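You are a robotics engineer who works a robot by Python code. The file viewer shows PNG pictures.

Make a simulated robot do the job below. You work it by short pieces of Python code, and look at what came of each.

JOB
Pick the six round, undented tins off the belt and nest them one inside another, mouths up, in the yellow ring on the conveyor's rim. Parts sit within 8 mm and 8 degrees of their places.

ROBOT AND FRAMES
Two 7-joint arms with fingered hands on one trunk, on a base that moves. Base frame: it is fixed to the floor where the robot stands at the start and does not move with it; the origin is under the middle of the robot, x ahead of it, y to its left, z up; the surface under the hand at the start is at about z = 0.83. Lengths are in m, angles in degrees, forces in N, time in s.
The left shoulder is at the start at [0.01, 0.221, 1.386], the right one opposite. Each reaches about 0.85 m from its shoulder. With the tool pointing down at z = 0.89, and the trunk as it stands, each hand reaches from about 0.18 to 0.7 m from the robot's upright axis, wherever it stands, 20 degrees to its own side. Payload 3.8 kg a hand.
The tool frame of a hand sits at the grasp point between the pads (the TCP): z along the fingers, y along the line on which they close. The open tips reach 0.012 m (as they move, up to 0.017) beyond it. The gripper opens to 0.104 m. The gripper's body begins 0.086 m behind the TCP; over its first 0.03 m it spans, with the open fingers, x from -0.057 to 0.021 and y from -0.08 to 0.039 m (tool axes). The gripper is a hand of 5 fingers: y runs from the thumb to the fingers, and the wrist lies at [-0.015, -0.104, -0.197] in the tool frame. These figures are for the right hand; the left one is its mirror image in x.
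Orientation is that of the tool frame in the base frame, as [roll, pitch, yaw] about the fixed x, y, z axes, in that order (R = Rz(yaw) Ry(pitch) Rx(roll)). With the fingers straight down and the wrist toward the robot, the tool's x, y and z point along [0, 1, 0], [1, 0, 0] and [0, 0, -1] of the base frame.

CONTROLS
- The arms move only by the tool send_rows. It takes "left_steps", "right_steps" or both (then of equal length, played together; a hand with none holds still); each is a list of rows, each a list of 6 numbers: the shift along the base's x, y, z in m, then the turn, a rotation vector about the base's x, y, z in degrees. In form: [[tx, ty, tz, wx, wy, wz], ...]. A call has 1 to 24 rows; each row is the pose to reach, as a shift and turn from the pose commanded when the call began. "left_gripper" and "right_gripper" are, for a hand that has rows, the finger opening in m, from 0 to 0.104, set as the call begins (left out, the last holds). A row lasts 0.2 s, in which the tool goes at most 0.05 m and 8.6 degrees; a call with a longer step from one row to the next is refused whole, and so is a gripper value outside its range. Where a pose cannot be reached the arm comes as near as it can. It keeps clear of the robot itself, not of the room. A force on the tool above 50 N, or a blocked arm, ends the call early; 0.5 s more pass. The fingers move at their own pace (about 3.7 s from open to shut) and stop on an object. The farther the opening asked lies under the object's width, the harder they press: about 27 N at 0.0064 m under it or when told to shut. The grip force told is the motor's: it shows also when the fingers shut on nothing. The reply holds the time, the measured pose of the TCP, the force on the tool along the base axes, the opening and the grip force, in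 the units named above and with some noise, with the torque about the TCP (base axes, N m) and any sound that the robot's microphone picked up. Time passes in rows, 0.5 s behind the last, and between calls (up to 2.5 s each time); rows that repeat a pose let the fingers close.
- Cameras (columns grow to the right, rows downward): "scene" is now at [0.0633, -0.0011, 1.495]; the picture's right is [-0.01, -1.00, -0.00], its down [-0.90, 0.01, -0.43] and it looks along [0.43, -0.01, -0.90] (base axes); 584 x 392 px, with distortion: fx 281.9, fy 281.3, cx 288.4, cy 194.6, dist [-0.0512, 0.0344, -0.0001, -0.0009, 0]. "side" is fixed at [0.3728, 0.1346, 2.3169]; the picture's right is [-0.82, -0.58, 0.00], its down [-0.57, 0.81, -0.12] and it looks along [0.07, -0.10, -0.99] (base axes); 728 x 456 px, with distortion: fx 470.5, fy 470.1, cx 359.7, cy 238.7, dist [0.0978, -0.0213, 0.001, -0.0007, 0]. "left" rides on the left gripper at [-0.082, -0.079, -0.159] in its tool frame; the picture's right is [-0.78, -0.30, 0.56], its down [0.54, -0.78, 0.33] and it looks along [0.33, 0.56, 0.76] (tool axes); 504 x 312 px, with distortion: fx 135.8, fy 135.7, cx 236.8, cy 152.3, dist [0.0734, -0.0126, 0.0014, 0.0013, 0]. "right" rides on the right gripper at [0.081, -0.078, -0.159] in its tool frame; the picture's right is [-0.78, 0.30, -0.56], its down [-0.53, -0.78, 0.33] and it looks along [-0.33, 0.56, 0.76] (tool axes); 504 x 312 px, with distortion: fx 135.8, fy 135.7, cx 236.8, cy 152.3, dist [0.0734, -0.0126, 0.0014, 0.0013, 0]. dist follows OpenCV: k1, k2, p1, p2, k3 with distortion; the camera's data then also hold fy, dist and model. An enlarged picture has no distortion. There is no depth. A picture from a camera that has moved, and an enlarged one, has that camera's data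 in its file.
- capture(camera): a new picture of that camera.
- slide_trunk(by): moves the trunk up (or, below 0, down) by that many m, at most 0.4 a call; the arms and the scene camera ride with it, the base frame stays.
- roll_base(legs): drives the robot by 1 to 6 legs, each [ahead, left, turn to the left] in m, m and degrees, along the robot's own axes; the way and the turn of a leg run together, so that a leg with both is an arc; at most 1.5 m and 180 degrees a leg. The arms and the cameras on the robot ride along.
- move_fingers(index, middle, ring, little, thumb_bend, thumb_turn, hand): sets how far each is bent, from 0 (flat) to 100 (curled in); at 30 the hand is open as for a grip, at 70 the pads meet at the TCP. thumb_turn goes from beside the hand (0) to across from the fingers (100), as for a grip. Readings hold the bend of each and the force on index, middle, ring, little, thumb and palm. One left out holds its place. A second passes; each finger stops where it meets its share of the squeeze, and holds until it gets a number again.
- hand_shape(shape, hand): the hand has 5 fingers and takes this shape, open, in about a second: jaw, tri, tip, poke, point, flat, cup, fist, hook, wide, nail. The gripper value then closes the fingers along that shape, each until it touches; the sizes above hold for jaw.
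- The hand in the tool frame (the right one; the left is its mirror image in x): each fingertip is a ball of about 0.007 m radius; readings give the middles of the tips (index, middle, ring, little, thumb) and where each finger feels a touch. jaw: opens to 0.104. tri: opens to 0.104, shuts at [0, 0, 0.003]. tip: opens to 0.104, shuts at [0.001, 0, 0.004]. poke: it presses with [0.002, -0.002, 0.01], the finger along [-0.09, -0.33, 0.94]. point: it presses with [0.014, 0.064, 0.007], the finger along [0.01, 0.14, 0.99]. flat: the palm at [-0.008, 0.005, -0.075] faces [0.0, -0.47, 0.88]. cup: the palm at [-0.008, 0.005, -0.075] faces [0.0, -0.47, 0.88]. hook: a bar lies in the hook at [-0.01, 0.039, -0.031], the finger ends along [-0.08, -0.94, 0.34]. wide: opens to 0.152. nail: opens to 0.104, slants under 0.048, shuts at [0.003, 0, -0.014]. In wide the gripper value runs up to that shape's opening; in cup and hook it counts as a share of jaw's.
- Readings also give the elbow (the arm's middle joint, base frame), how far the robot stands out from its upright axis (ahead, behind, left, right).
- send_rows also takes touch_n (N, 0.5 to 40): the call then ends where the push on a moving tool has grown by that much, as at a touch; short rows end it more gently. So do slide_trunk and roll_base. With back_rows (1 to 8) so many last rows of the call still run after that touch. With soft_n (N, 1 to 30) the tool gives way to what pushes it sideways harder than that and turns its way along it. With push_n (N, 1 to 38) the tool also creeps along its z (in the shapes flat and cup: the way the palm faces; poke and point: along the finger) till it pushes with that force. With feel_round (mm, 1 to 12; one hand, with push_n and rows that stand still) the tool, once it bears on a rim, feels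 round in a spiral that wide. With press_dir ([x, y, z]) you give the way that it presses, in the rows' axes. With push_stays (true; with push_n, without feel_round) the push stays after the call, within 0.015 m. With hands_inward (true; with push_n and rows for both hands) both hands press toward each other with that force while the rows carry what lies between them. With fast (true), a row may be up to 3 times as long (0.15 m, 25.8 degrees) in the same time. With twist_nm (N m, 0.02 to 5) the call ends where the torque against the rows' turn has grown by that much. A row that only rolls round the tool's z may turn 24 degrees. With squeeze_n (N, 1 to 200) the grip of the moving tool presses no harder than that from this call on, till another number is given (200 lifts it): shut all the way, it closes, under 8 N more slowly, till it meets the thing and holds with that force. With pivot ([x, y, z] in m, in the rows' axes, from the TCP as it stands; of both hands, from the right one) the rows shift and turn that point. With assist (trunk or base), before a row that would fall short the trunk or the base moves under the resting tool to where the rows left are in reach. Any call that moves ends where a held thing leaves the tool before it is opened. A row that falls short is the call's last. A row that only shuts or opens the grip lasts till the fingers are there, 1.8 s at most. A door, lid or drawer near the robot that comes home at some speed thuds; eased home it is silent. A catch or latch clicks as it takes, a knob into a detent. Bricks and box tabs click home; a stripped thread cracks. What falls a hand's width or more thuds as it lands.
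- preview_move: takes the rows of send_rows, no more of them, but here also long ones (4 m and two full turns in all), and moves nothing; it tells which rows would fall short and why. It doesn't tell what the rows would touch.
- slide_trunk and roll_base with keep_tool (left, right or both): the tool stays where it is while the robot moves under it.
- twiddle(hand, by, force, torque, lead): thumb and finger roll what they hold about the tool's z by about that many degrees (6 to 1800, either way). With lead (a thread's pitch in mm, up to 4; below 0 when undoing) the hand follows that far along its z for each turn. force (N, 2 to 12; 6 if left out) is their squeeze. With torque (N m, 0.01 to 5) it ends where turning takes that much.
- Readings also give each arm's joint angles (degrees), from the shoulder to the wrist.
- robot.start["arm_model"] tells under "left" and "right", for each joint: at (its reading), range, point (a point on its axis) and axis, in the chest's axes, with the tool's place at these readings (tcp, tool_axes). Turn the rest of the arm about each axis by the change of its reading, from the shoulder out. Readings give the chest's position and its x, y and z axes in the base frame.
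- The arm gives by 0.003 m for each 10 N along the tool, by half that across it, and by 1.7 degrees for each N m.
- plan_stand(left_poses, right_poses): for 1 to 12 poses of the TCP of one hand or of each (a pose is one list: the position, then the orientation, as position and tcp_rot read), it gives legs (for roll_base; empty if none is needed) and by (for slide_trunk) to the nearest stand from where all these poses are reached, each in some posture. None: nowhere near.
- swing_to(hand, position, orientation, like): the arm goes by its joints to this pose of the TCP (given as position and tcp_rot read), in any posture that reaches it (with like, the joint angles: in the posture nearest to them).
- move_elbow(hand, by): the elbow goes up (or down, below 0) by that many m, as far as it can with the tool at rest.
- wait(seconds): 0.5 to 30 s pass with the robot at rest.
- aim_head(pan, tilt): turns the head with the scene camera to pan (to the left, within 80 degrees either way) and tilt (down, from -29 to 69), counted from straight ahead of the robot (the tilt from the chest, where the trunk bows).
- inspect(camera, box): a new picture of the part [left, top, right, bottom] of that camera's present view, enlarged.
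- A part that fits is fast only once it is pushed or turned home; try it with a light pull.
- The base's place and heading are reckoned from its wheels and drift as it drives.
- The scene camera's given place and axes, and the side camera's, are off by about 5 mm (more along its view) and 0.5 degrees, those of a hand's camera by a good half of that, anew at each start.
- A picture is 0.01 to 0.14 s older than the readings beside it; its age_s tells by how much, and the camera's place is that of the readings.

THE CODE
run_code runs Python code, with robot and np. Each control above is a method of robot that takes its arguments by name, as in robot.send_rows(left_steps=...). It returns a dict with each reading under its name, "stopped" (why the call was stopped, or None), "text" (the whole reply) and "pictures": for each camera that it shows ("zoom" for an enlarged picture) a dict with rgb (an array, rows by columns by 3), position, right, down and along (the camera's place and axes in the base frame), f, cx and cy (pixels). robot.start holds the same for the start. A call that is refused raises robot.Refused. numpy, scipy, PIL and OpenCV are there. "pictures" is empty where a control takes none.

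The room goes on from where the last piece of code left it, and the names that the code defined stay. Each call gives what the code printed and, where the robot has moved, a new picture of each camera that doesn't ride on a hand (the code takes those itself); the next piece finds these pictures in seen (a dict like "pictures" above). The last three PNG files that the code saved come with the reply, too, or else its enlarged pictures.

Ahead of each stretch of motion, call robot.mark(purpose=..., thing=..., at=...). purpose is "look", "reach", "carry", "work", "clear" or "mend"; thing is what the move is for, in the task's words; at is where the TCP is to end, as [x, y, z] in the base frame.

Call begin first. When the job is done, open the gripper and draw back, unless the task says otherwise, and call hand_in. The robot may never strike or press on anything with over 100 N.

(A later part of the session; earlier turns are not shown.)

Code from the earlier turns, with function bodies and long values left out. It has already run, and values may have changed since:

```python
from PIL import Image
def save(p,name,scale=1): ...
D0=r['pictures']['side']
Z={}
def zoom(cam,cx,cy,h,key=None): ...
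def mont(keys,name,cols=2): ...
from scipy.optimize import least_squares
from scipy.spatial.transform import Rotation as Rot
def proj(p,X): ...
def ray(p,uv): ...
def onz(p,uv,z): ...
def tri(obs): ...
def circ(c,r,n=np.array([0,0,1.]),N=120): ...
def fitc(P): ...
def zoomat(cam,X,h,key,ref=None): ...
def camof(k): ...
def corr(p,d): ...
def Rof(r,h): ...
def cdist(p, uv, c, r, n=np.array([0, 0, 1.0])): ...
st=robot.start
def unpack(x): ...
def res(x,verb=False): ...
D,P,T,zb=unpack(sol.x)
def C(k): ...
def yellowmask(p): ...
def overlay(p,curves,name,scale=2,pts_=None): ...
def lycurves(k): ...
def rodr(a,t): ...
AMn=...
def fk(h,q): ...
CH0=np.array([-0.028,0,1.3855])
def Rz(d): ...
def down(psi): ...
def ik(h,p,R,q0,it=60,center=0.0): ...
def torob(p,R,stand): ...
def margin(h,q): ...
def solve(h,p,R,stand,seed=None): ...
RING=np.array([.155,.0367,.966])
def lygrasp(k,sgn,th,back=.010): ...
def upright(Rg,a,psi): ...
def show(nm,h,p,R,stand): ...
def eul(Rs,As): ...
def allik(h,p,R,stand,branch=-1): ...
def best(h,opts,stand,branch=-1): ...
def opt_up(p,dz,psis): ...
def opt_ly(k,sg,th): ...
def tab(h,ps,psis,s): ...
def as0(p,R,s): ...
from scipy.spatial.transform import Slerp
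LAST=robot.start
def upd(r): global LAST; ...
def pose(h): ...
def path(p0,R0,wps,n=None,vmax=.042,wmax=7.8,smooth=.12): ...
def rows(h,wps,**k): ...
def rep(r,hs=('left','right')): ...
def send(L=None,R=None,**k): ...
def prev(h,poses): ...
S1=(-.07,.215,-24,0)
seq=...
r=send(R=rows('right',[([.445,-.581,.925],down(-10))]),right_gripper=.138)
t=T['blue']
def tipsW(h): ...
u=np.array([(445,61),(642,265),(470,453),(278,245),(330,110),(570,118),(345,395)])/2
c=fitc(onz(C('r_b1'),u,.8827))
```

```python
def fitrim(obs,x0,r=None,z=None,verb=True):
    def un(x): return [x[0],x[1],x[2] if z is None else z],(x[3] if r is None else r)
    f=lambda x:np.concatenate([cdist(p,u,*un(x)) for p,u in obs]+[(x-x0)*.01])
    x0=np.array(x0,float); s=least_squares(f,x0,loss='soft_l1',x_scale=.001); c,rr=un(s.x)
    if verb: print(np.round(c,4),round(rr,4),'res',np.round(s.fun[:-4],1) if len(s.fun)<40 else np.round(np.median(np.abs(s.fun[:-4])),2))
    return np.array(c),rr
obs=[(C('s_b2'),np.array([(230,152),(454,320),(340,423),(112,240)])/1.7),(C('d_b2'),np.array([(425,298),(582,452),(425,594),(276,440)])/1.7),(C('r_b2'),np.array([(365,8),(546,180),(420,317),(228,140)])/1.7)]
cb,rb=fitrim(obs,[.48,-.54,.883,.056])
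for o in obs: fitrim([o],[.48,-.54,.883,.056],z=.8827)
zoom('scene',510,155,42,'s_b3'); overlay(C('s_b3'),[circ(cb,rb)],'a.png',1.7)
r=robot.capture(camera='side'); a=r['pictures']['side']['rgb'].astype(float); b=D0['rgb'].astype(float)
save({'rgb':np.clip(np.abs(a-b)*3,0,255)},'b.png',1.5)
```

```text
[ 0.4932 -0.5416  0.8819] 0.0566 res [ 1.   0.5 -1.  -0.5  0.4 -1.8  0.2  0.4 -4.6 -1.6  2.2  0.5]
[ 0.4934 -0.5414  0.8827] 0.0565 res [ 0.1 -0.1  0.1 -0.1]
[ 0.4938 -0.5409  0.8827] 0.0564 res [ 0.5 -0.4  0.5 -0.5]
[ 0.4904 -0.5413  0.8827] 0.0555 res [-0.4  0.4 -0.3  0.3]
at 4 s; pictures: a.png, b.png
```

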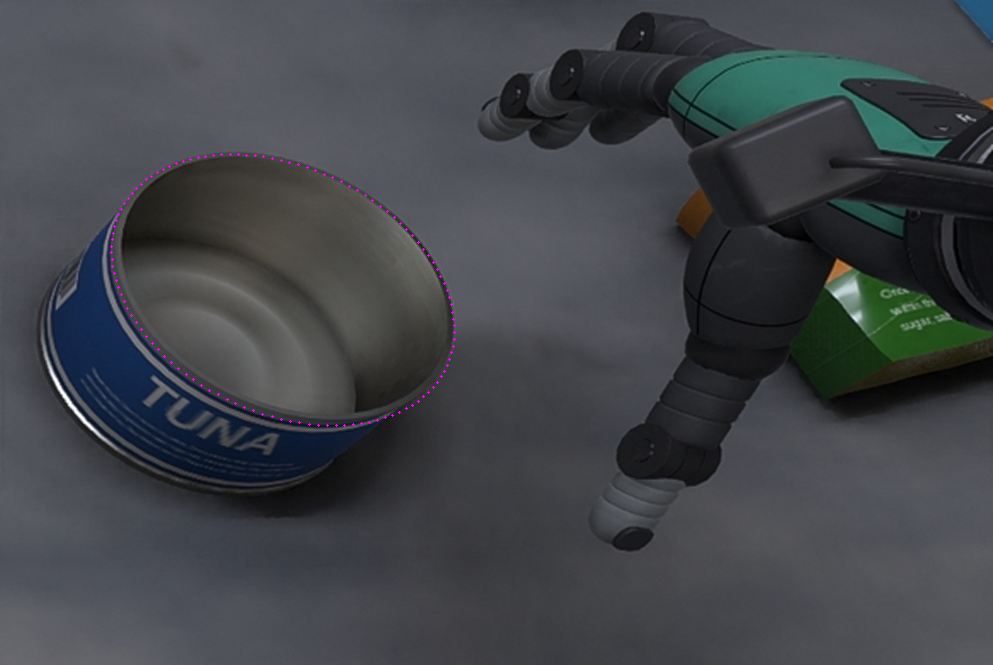

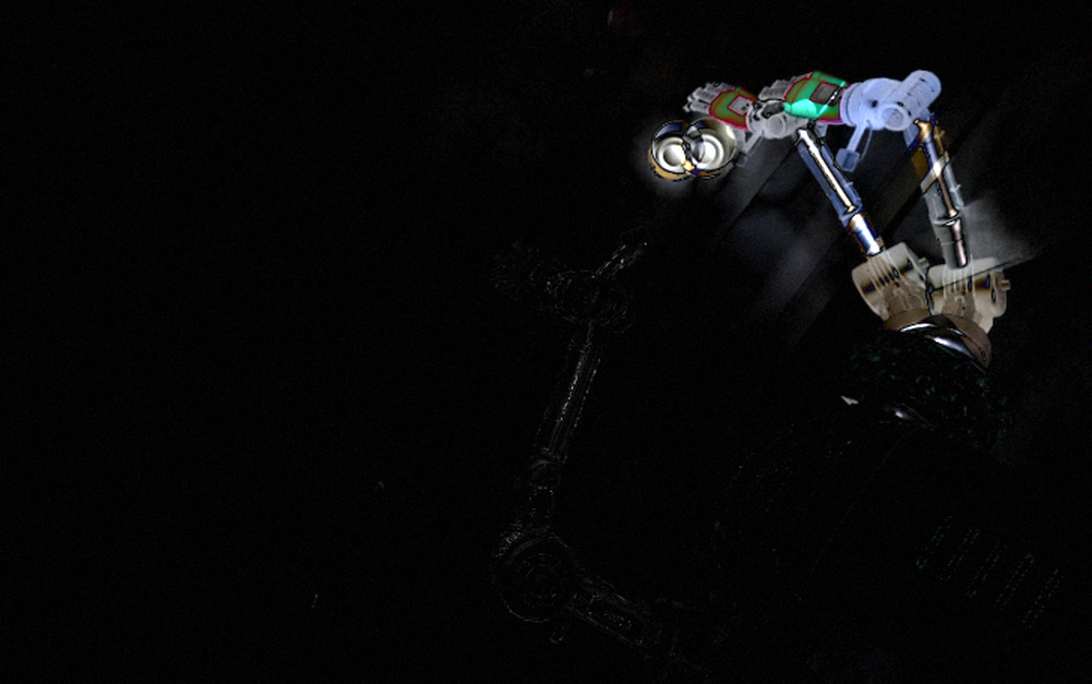

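```python
Rg=down(-10); pg=np.array([.4928,-.5415,.866])+Rg[:,0]*.0025
robot.mark(purpose='reach',thing='blue tin',at=pg.tolist())
r=send(R=rows('right',[(pg+[0,0,.042],Rg),(pg,Rg)],vmax=.02),right_gripper=.134)
def hold(h,w,n=1,**k):
    r=upd(robot.send_rows(**{h+'_steps':[[0]*6]*n,h+'_gripper':w},**k)); rep(r,[h]); return r
zoomat('right',pg,70,'r_b3'); overlay(C('r_b3'),[circ(cb,rb),tipsW('right')],'a.png',2)
if r['stopped'] is None and max(r['right_finger forces'])<1:
    r=hold('right',.100,2,squeeze_n=12); print(r['text'])
    zoomat('right',pg,70,'r_b4'); overlay(C('r_b4'),[circ(cb,rb),tipsW('right')],'b.png',2)
    zoom('scene',482,150,35,'s_b4'); overlay(C('s_b4'),[circ(cb,rb),tipsW('right')],'c.png',2)
```

```text
t 5.7 stopped None base [-0.0025, -0.0002, 0.0] chest [-0.0304, -0.0, 1.3855] ["right joints allow a turn about the tool's z of: [90.0, -20.0]"]
right {'position': [0.4946, -0.5371, 0.8624], 'tcp_rot': [-179.9, -0.4, 80.1], 'wrist_force': [0.7, -0.3, 0.0], 'grip_width': 0.1327, 'gripper_force': 0.0, 'finger forces': [0.1, 0.0, 0.0, 0.0, 0.0, 0.1], 'bend': [21.0, 21.0, 20.0, 12.0, 0.0, 100.0], 'fingertips': [[0.0058, 0.0742, -0.0063], [-0.0107, 0.0753, -0.0047], [-0.028, 0.0752, -0.0104], [-0.0427, 0.0686, -0.0284], [-0.0012, -0.0741, -0.0068]], 'joint angles': [18.8, 32.6, 7.6, 48.4, 44.4, -41.6, -25.7], 'elbow': [0.1166, -0.3822, 1.1667]}
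t 7.0 stopped None base [-0.0026, -0.0002, 0.0] chest [-0.0307, 0.0009, 1.3862] ["right joints allow a turn about the tool's z of: [90.0, -20.0]"]
right {'position': [0.4931, -0.537, 0.864], 'tcp_rot': [-180.0, -0.4, 80.1], 'wrist_force': [-1.7, 0.3, 3.9], 'grip_width': 0.1124, 'gripper_force': 9.6, 'finger forces': [10.3, 0.0, 0.0, 0.1, 12.1, 0.0], 'bend': [25.0, 30.0, 34.0, 34.0, 17.0, 97.0], 'fingertips': [[0.0072, 0.066, 0.0005], [-0.0108, 0.0595, 0.0032], [-0.0264, 0.0555, 0.0], [-0.0428, 0.0546, -0.0174], [0.0003, -0.0638, -0.0008]], 'joint angles': [18.7, 32.6, 7.6, 48.7, 44.3, -41.8, -25.4], 'elbow': [0.1166, -0.3822, 1.1667]}
time: 7.0
left_position: [0.5099, -0.0624, 1.263]
left_tcp_rot: [180.0, 0.0, 90.0]
left_wrist_force: [-0.5, -0.6, 0.1]
left_mean force: [-0.06, -0.08, 0.08]
left_torque: [-0.02, -0.03, 0.01]
left_grip_width: 0.1039
left_gripper_force: 0.1
left_shape: jaw
left_bend: [30.0, 30.0, 30.0, 30.0, 30.0, 97.0]
left_finger forces: [0.1, 0.1, 0.0, 0.0, 0.1, 0.0]
left_fingertips: [[-0.0063, 0.0586, 0.0032], [0.0102, 0.0583, 0.0033], [0.028, 0.0593, 0.0001], [0.0433, 0.0578, -0.0184], [0.0002, -0.0588, 0.0024]]
left_joint angles: [103.5, 13.6, -93.2, 89.0, -112.9, 81.2, -102.2]
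left_elbow: [0.2924, 0.2628, 1.4499]
right_position: [0.4931, -0.537, 0.864]
right_tcp_rot: [-180.0, -0.4, 80.1]
right_wrist_force: [-1.7, 0.3, 3.9]
right_mean force: [-0.18, -0.04, 1.81]
right_torque: [0.02, 0.05, 0.02]
right_grip_width: 0.1124
right_gripper_force: 9.6
right_shape: wide
right_bend: [25.0, 30.0, 34.0, 34.0, 17.0, 97.0]
right_finger forces: [10.3, 0.0, 0.0, 0.1, 12.1, 0.0]
right_fingertips: [[0.0072, 0.066, 0.0005], [-0.0108, 0.0595, 0.0032], [-0.0264, 0.0555, 0.0], [-0.0428, 0.0546, -0.0174], [0.0003, -0.0638, -0.0008]]
right_touch: [[0.0073, 0.0537, -0.0174], -, -, -, [0.0006, -0.057, -0.0126]]
right_joint angles: [18.7, 32.6, 7.6, 48.7, 44.3, -41.8, -25.4]
right_elbow: [0.1166, -0.3822, 1.1667]
right joints allow a turn about the tool's z of: [90.0, -20.0]
trunk travel left (down, up): [-0.456, 0.0]
robot x, y, heading: [-0.0026, -0.0002, 0.0]
stands out: [0.585, 0.325, 0.322, 0.604]
chest position: [-0.0307, 0.0009, 1.3862]
chest axes: [[1.0, -0.0001, 0.0007], [0.0001, 1.0, -0.0003], [-0.0007, 0.0003, 1.0]]
head pan, tilt: [-0.8, 64.4]
at 7 s; pictures: scene, side, a.png, b.png, c.png
```

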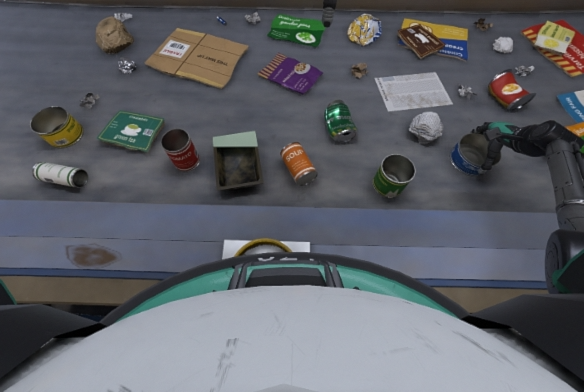

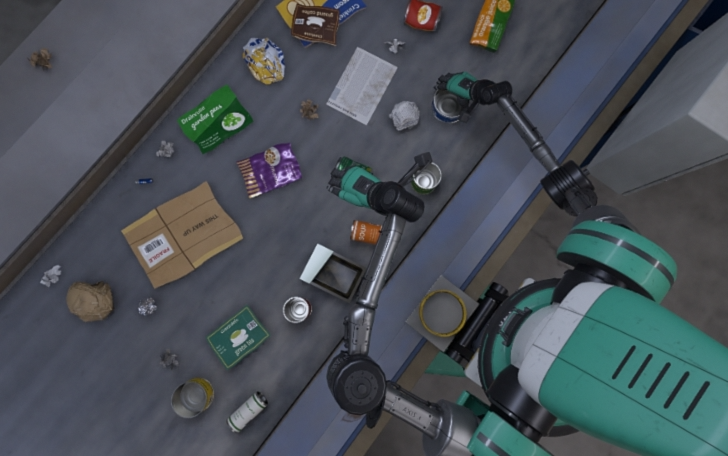

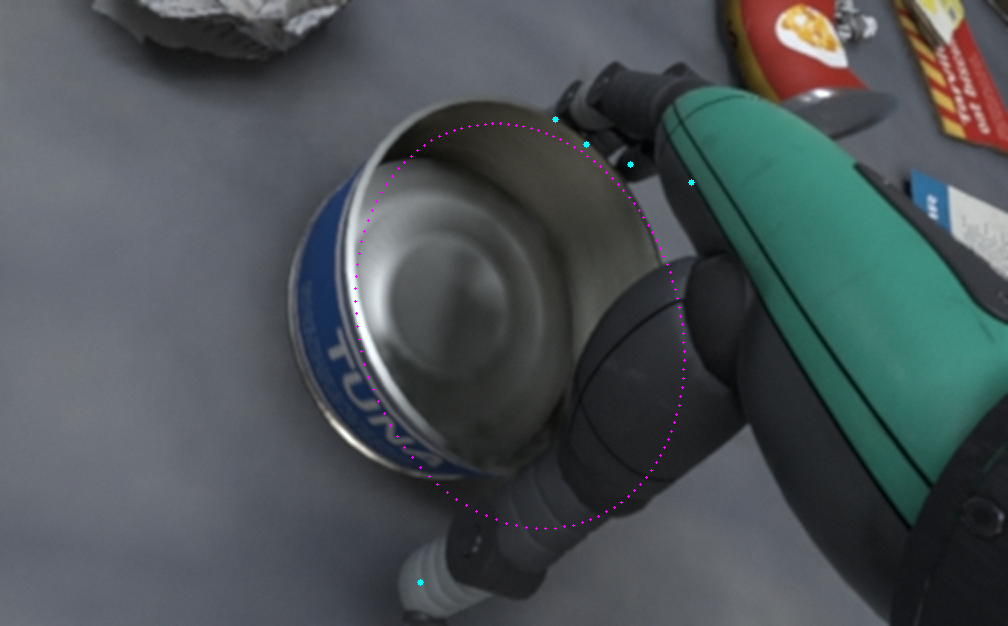

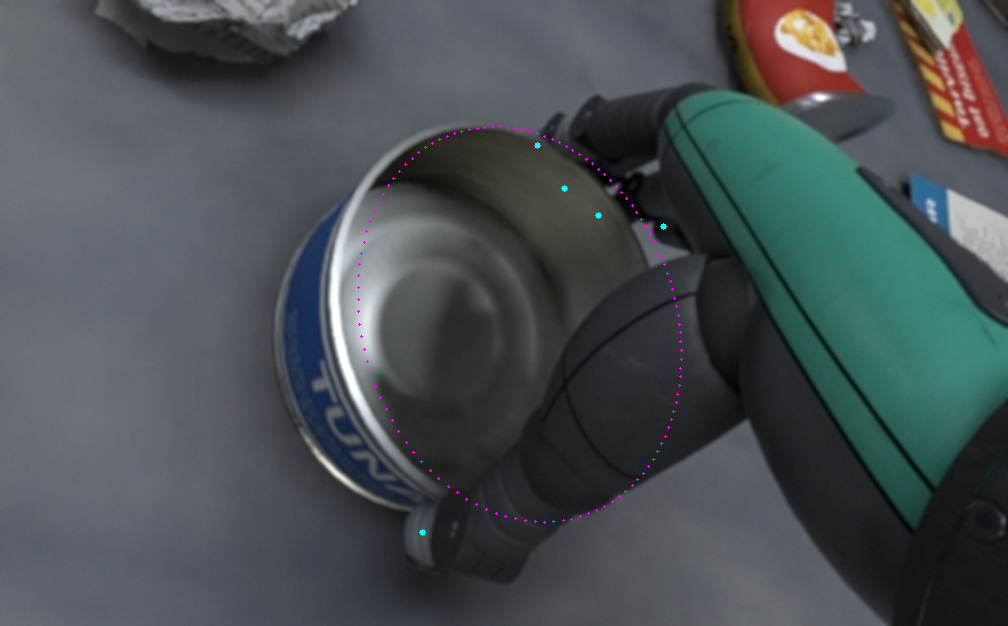

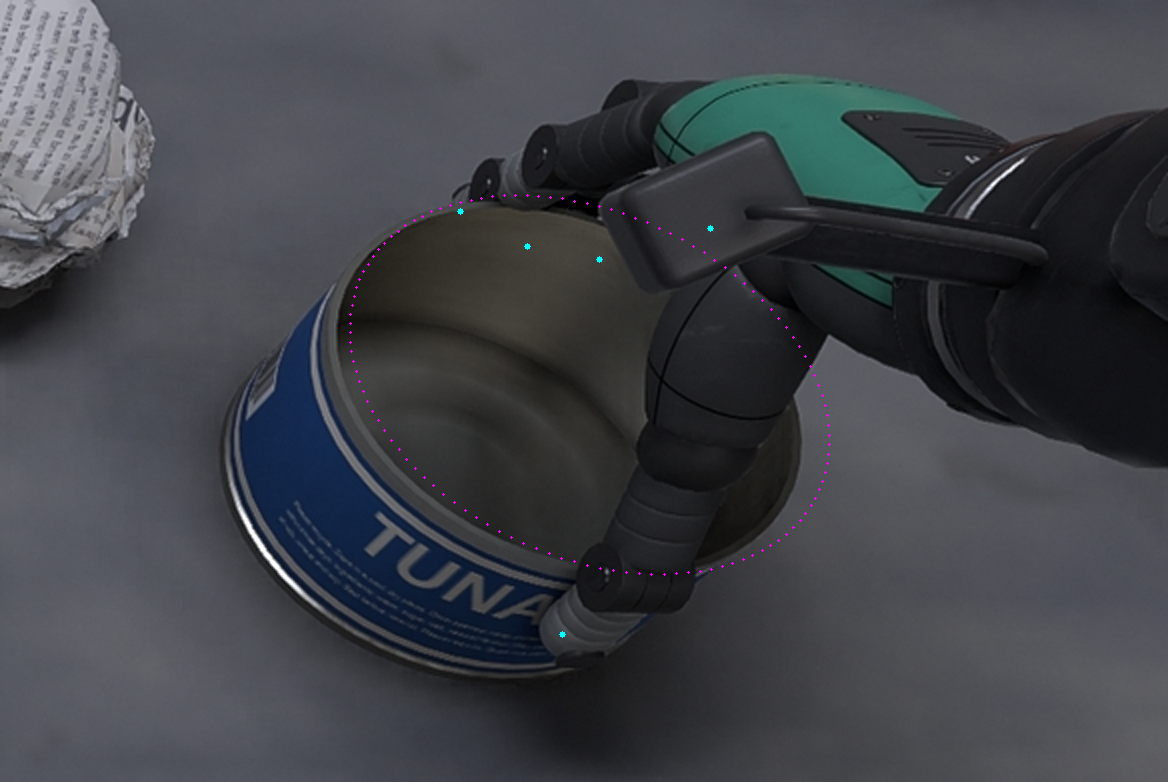

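```python
p,R=as0([.575,.645,1.01],down(15),S1); q,m=allik('left',p,R,(0,0,0)); print(p,q,m)
robot.mark(purpose='reach',thing='yellow tin',at=p.tolist())
try:
    r=upd(robot.swing_to(hand='left',position=p.tolist(),orientation=Rot.from_matrix(R).as_euler('xyz',degrees=True).tolist(),like=q.tolist())); rep(r)
    save(robot.capture(camera='left')['pictures']['left'],'a.png',2)
except robot.Refused as e: print('refused',e)
```

```text
[0.41434006 0.65516968 1.01      ] [  2.52131113  41.34155395  27.53555121  76.94245684  28.62299733
 -63.06086094  10.39117656] 51.93913905644888
t 11.4 stopped None base [-0.0025, -0.0002, 0.0] chest [-0.0302, 0.0011, 1.3858] []
left {'position': [0.4138, 0.6552, 1.0099], 'tcp_rot': [179.9, 0.2, 129.1], 'wrist_force': [-0.3, -0.6, -0.6], 'grip_width': 0.1038, 'gripper_force': 0.1, 'finger forces': [0.0, 0.0, 0.0, 0.1, 0.0, 0.0], 'bend': [30.0, 30.0, 30.0, 30.0, 30.0, 97.0], 'fingertips': [[-0.0063, 0.0586, 0.0032], [0.0102, 0.0583, 0.0033], [0.028, 0.0593, 0.0001], [0.0433, 0.0578, -0.0184], [0.0002, -0.0588, 0.0024]], 'joint angles': [2.9, 41.3, 27.4, 76.7, 28.5, -63.0, 10.4], 'elbow': [0.0451, 0.4237, 1.1765]}
right {'position': [0.4942, -0.5385, 0.8658], 'tcp_rot': [179.9, -0.5, 80.1], 'wrist_force': [-1.1, -0.1, 3.5], 'grip_width': 0.1092, 'gripper_force': 12.3, 'finger forces': [17.6, 0.9, 0.0, 0.0, 20.6, 0.0], 'bend': [24.0, 32.0, 34.0, 34.0, 21.0, 97.0], 'fingertips': [[0.0068, 0.0675, -0.0009], [-0.0111, 0.0564, 0.0041], [-0.0264, 0.0555, 0.0], [-0.0428, 0.0546, -0.0174], [0.0003, -0.0638, -0.0008]], 'joint angles': [18.6, 32.7, 7.7, 49.0, 44.3, -41.8, -25.3], 'elbow': [0.113, -0.3806, 1.1655]}
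at 11 s; pictures: scene, side, a.png
```

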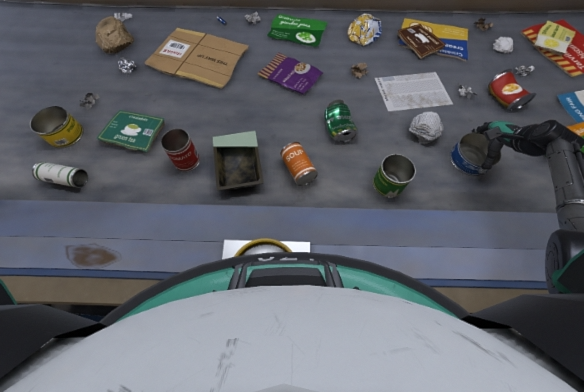

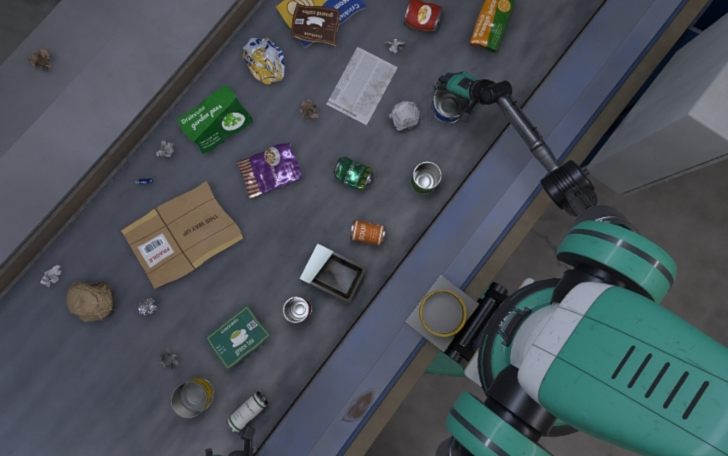

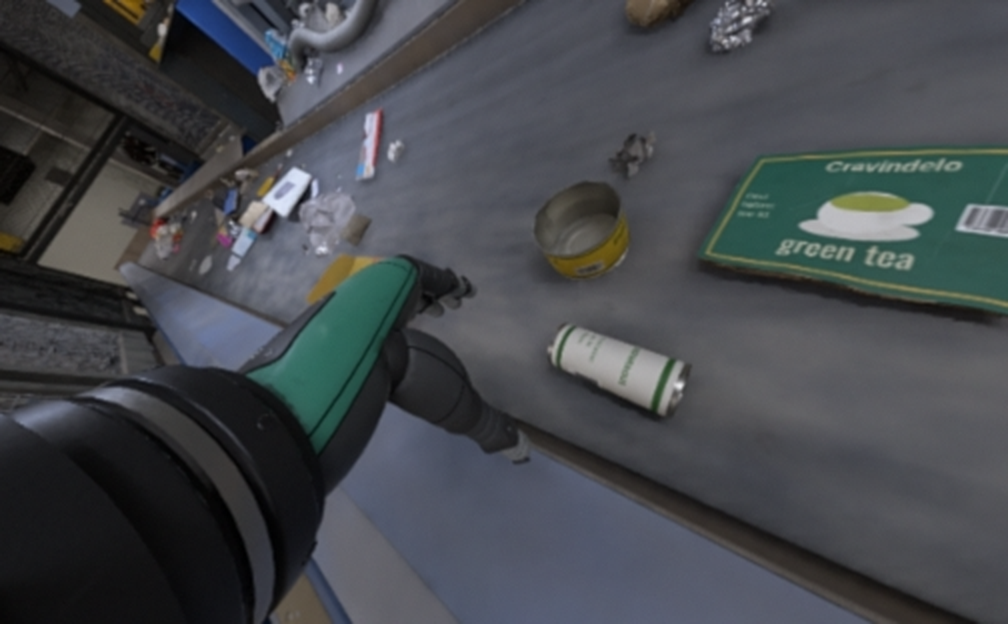

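```python
A=lambda p,psi:as0(p,down(psi),S1)
seq=[A([.596,.652,.93],15),A([.596,.652,.885],15),A([.58,.63,1.0],15),A([.42,.35,1.1],-35),A(RING+[0,0,.125],-95),A(RING+[0,0,.055],-95),A(RING+[0,0,.125],-95),A([.4,.2,1.08],-70),A([.498,.273,.92],-55),A([.48,.26,1.08],-55),A(RING+[0,0,.19],-95),A(RING+[0,0,.09],-95)]
print(prev('left',seq))
pc,Rc=as0(RING+[0,0,.085],down(75),S1); p0,R0=pose('right')
robot.mark(purpose='carry',thing='blue tin',at=(RING+[0,0,.034]).tolist())
rw=rows('right',[(p0+[0,0,.03],R0),(p0+[-.02,.02,.15],down(0)),([.40,-.32,1.06],down(45)),(pc,Rc)],vmax=.038,wmax=7); print(len(rw))
r=send(R=rw,squeeze_n=9)
zoomat('right',pose('right')[0],70,'r_b5'); save(Z['r_b5'],'a.png',2)
```

```text
every row is in reach
left fingertips at the last pose, as now bent (base frame): [[0.292, -0.128, 1.053], [0.308, -0.124, 1.052], [0.325, -0.119, 1.056], [0.338, -0.111, 1.075], [0.26, -0.016, 1.054]]
21
t 16.0 stopped None base [-0.0025, -0.0002, 0.0] chest [-0.0296, 0.0006, 1.3854] ["right joints allow a turn about the tool's z of: [60.0, -180.0]"]
right {'position': [0.2778, -0.0713, 1.0501], 'tcp_rot': [-180.0, 0.5, -171.1], 'wrist_force': [-0.9, -0.8, -0.6], 'grip_width': 0.1084, 'gripper_force': 8.9, 'finger forces': [3.9, 4.1, 1.3, 0.0, 9.0, 0.0], 'bend': [29.0, 30.0, 35.0, 36.0, 38.0, 97.0], 'fingertips': [[0.0055, 0.0611, 0.0024], [-0.0114, 0.0577, 0.0052], [-0.0286, 0.0525, -0.0004], [-0.0431, 0.0516, -0.0154], [0.0003, -0.0613, 0.001]], 'joint angles': [7.8, 34.5, -27.2, 127.0, 66.7, -89.0, -49.4], 'elbow': [0.071, -0.3727, 1.1415]}
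at 16 s; pictures: scene, side, a.png
```

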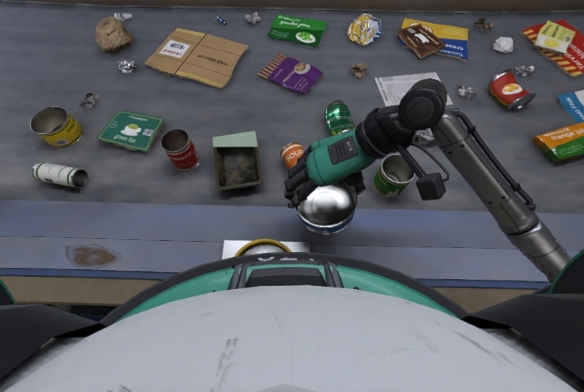

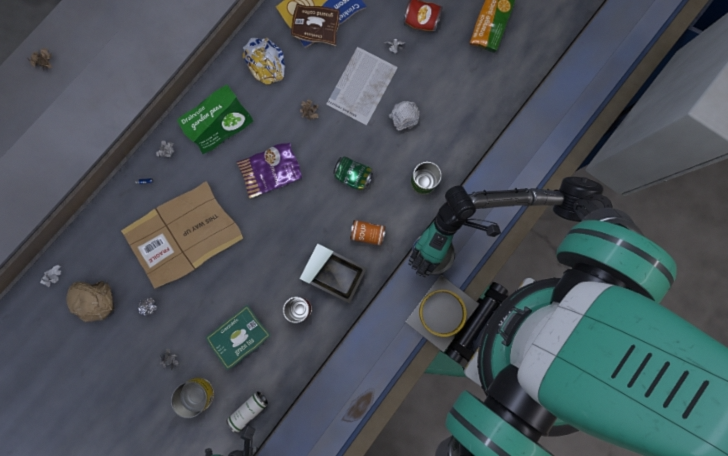

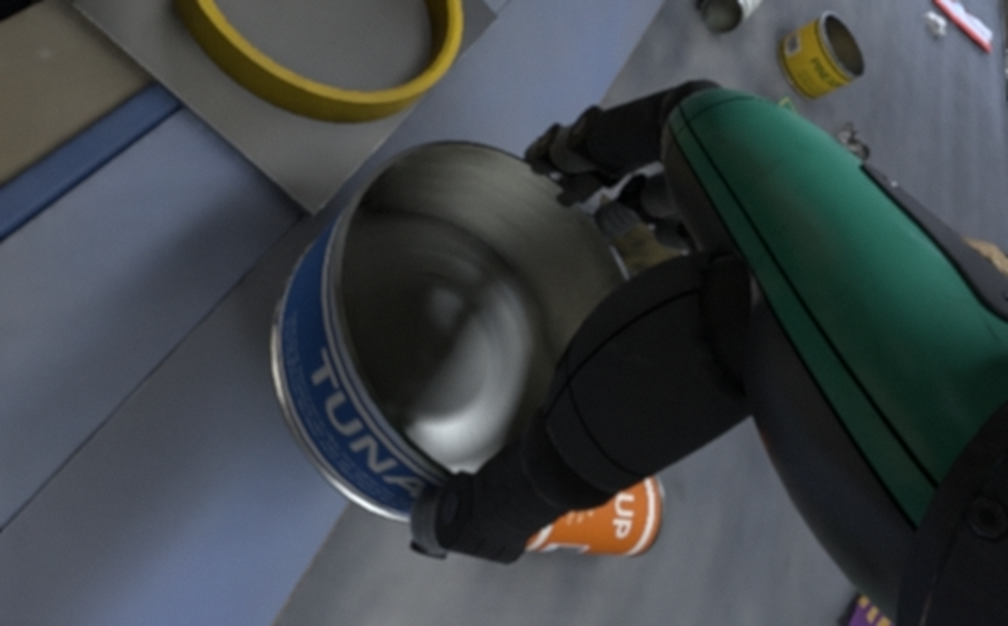

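```python
print(LAST['right_touch'])
def gam(p,g=.65):
    q=dict(p); q['rgb']=(255*(np.asarray(p['rgb'])/255.)**g).astype(np.uint8); return q
p0,R0=pose('right')
zoomat('scene',p0-[0,0,.015],38,'s_b5'); zoomat('right',p0-[0,0,.015],52,'r_b5'); zoomat('right',RING+[0,0,.01],50,'r_ring')
overlay(gam(C('s_b5')),[tipsW('right')],'a.png',2); overlay(gam(C('r_b5')),[tipsW('right')],'b.png',2)
overlay(gam(C('r_ring')),[circ(RING+[0,0,.018],.0643),circ(RING,.0643),np.array([P['P1'],P['P2']])],'c.png',2)
zoomat('left',[.442,.597,.857],40,'l_white2'); zoomat('left',[.596,.652,.87],36,'l_yellow2'); zoomat('side',[.4625,-.04,.86],38,'d_orange2'); zoomat('side',[.415,-.283,.88],38,'d_green2')
```

```text
[[0.0067, 0.0561, 0.0034], [-0.0101, 0.0543, 0.004], [-0.0242, 0.0477, 0.0005], None, [0.0009, -0.0551, -0.0029]]
at 16 s; pictures: a.png, b.png, c.png
```

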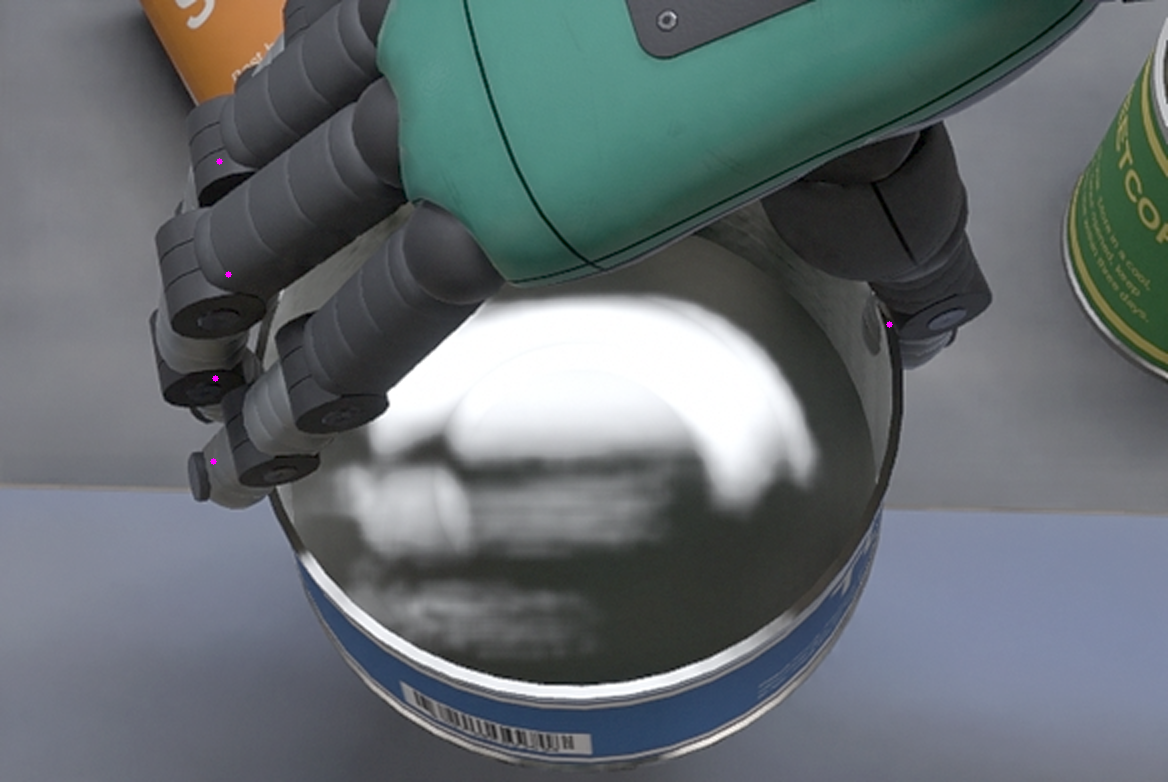

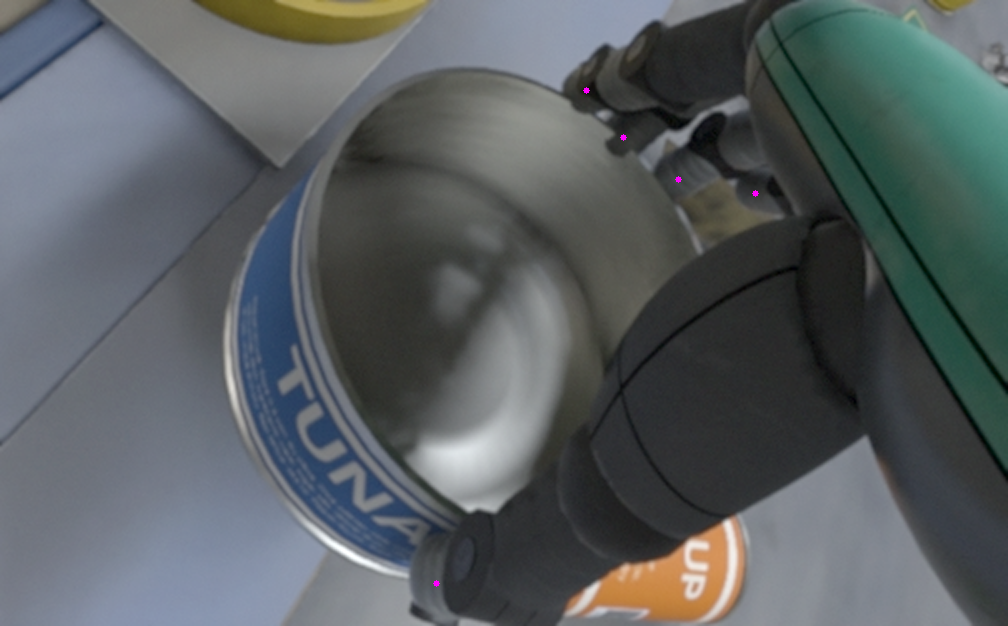

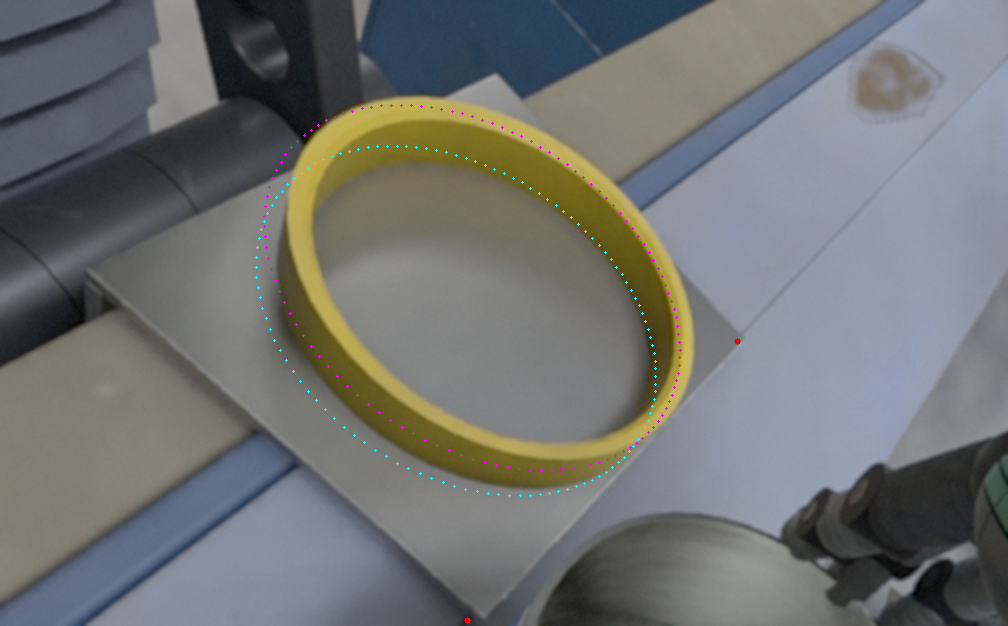

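```python
zoom('scene',265,255,33,'s_ring2'); zoom('side',443,300,42,'d_ring2')
a=overlay(gam(C('s_ring2')),[np.array([P['P1'],P['P2']]),circ(RING+[0,0,.018],.0643)],'a.png',2)
b=overlay(gam(C('d_ring2')),[np.array([P['P1'],P['P2']]),tipsW('right')],'b.png',2)
t=T['yellow']
c1=overlay(gam(C('l_yellow2')),[circ([t[0],t[1],t[3]],t[2]),circ([t[0],t[1],zb],t[2])],None,2); c2=overlay(gam(C('l_white2')),lycurves('white'),None,2)
Image.fromarray(np.concatenate([c1,c2],0)).save('c.png')
for k in('s_ring','s_ring2'): print({a:b for a,b in Z[k].items() if a!='rgb'})
print(LAST['chest axes'])
```

```text
{'position': array([ 6.330e-02, -1.100e-03,  1.495e+00]), 'right': array([-1.320e-02, -9.999e-01, -1.000e-04]), 'down': array([-0.9017,  0.0119, -0.4322]), 'along': array([ 0.4321, -0.0056, -0.9018]), 'f': 1652.4, 'cx': 430.0, 'cy': -161.3, 'age_s': 0.088}
{'position': array([ 6.3300e-02, -8.0000e-04,  1.4951e+00]), 'right': array([-1.320e-02, -9.999e-01,  1.000e-04]), 'down': array([-0.9017,  0.0118, -0.4322]), 'along': array([ 0.4321, -0.0058, -0.9018]), 'f': 1652.4, 'cx': 430.0, 'cy': -161.3, 'age_s': 0.084}
[[1.0, 0.0, -0.0002], [0.0, 1.0, -0.0001], [0.0002, 0.0001, 1.0]]
at 16 s; pictures: a.png, b.png, c.png
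```

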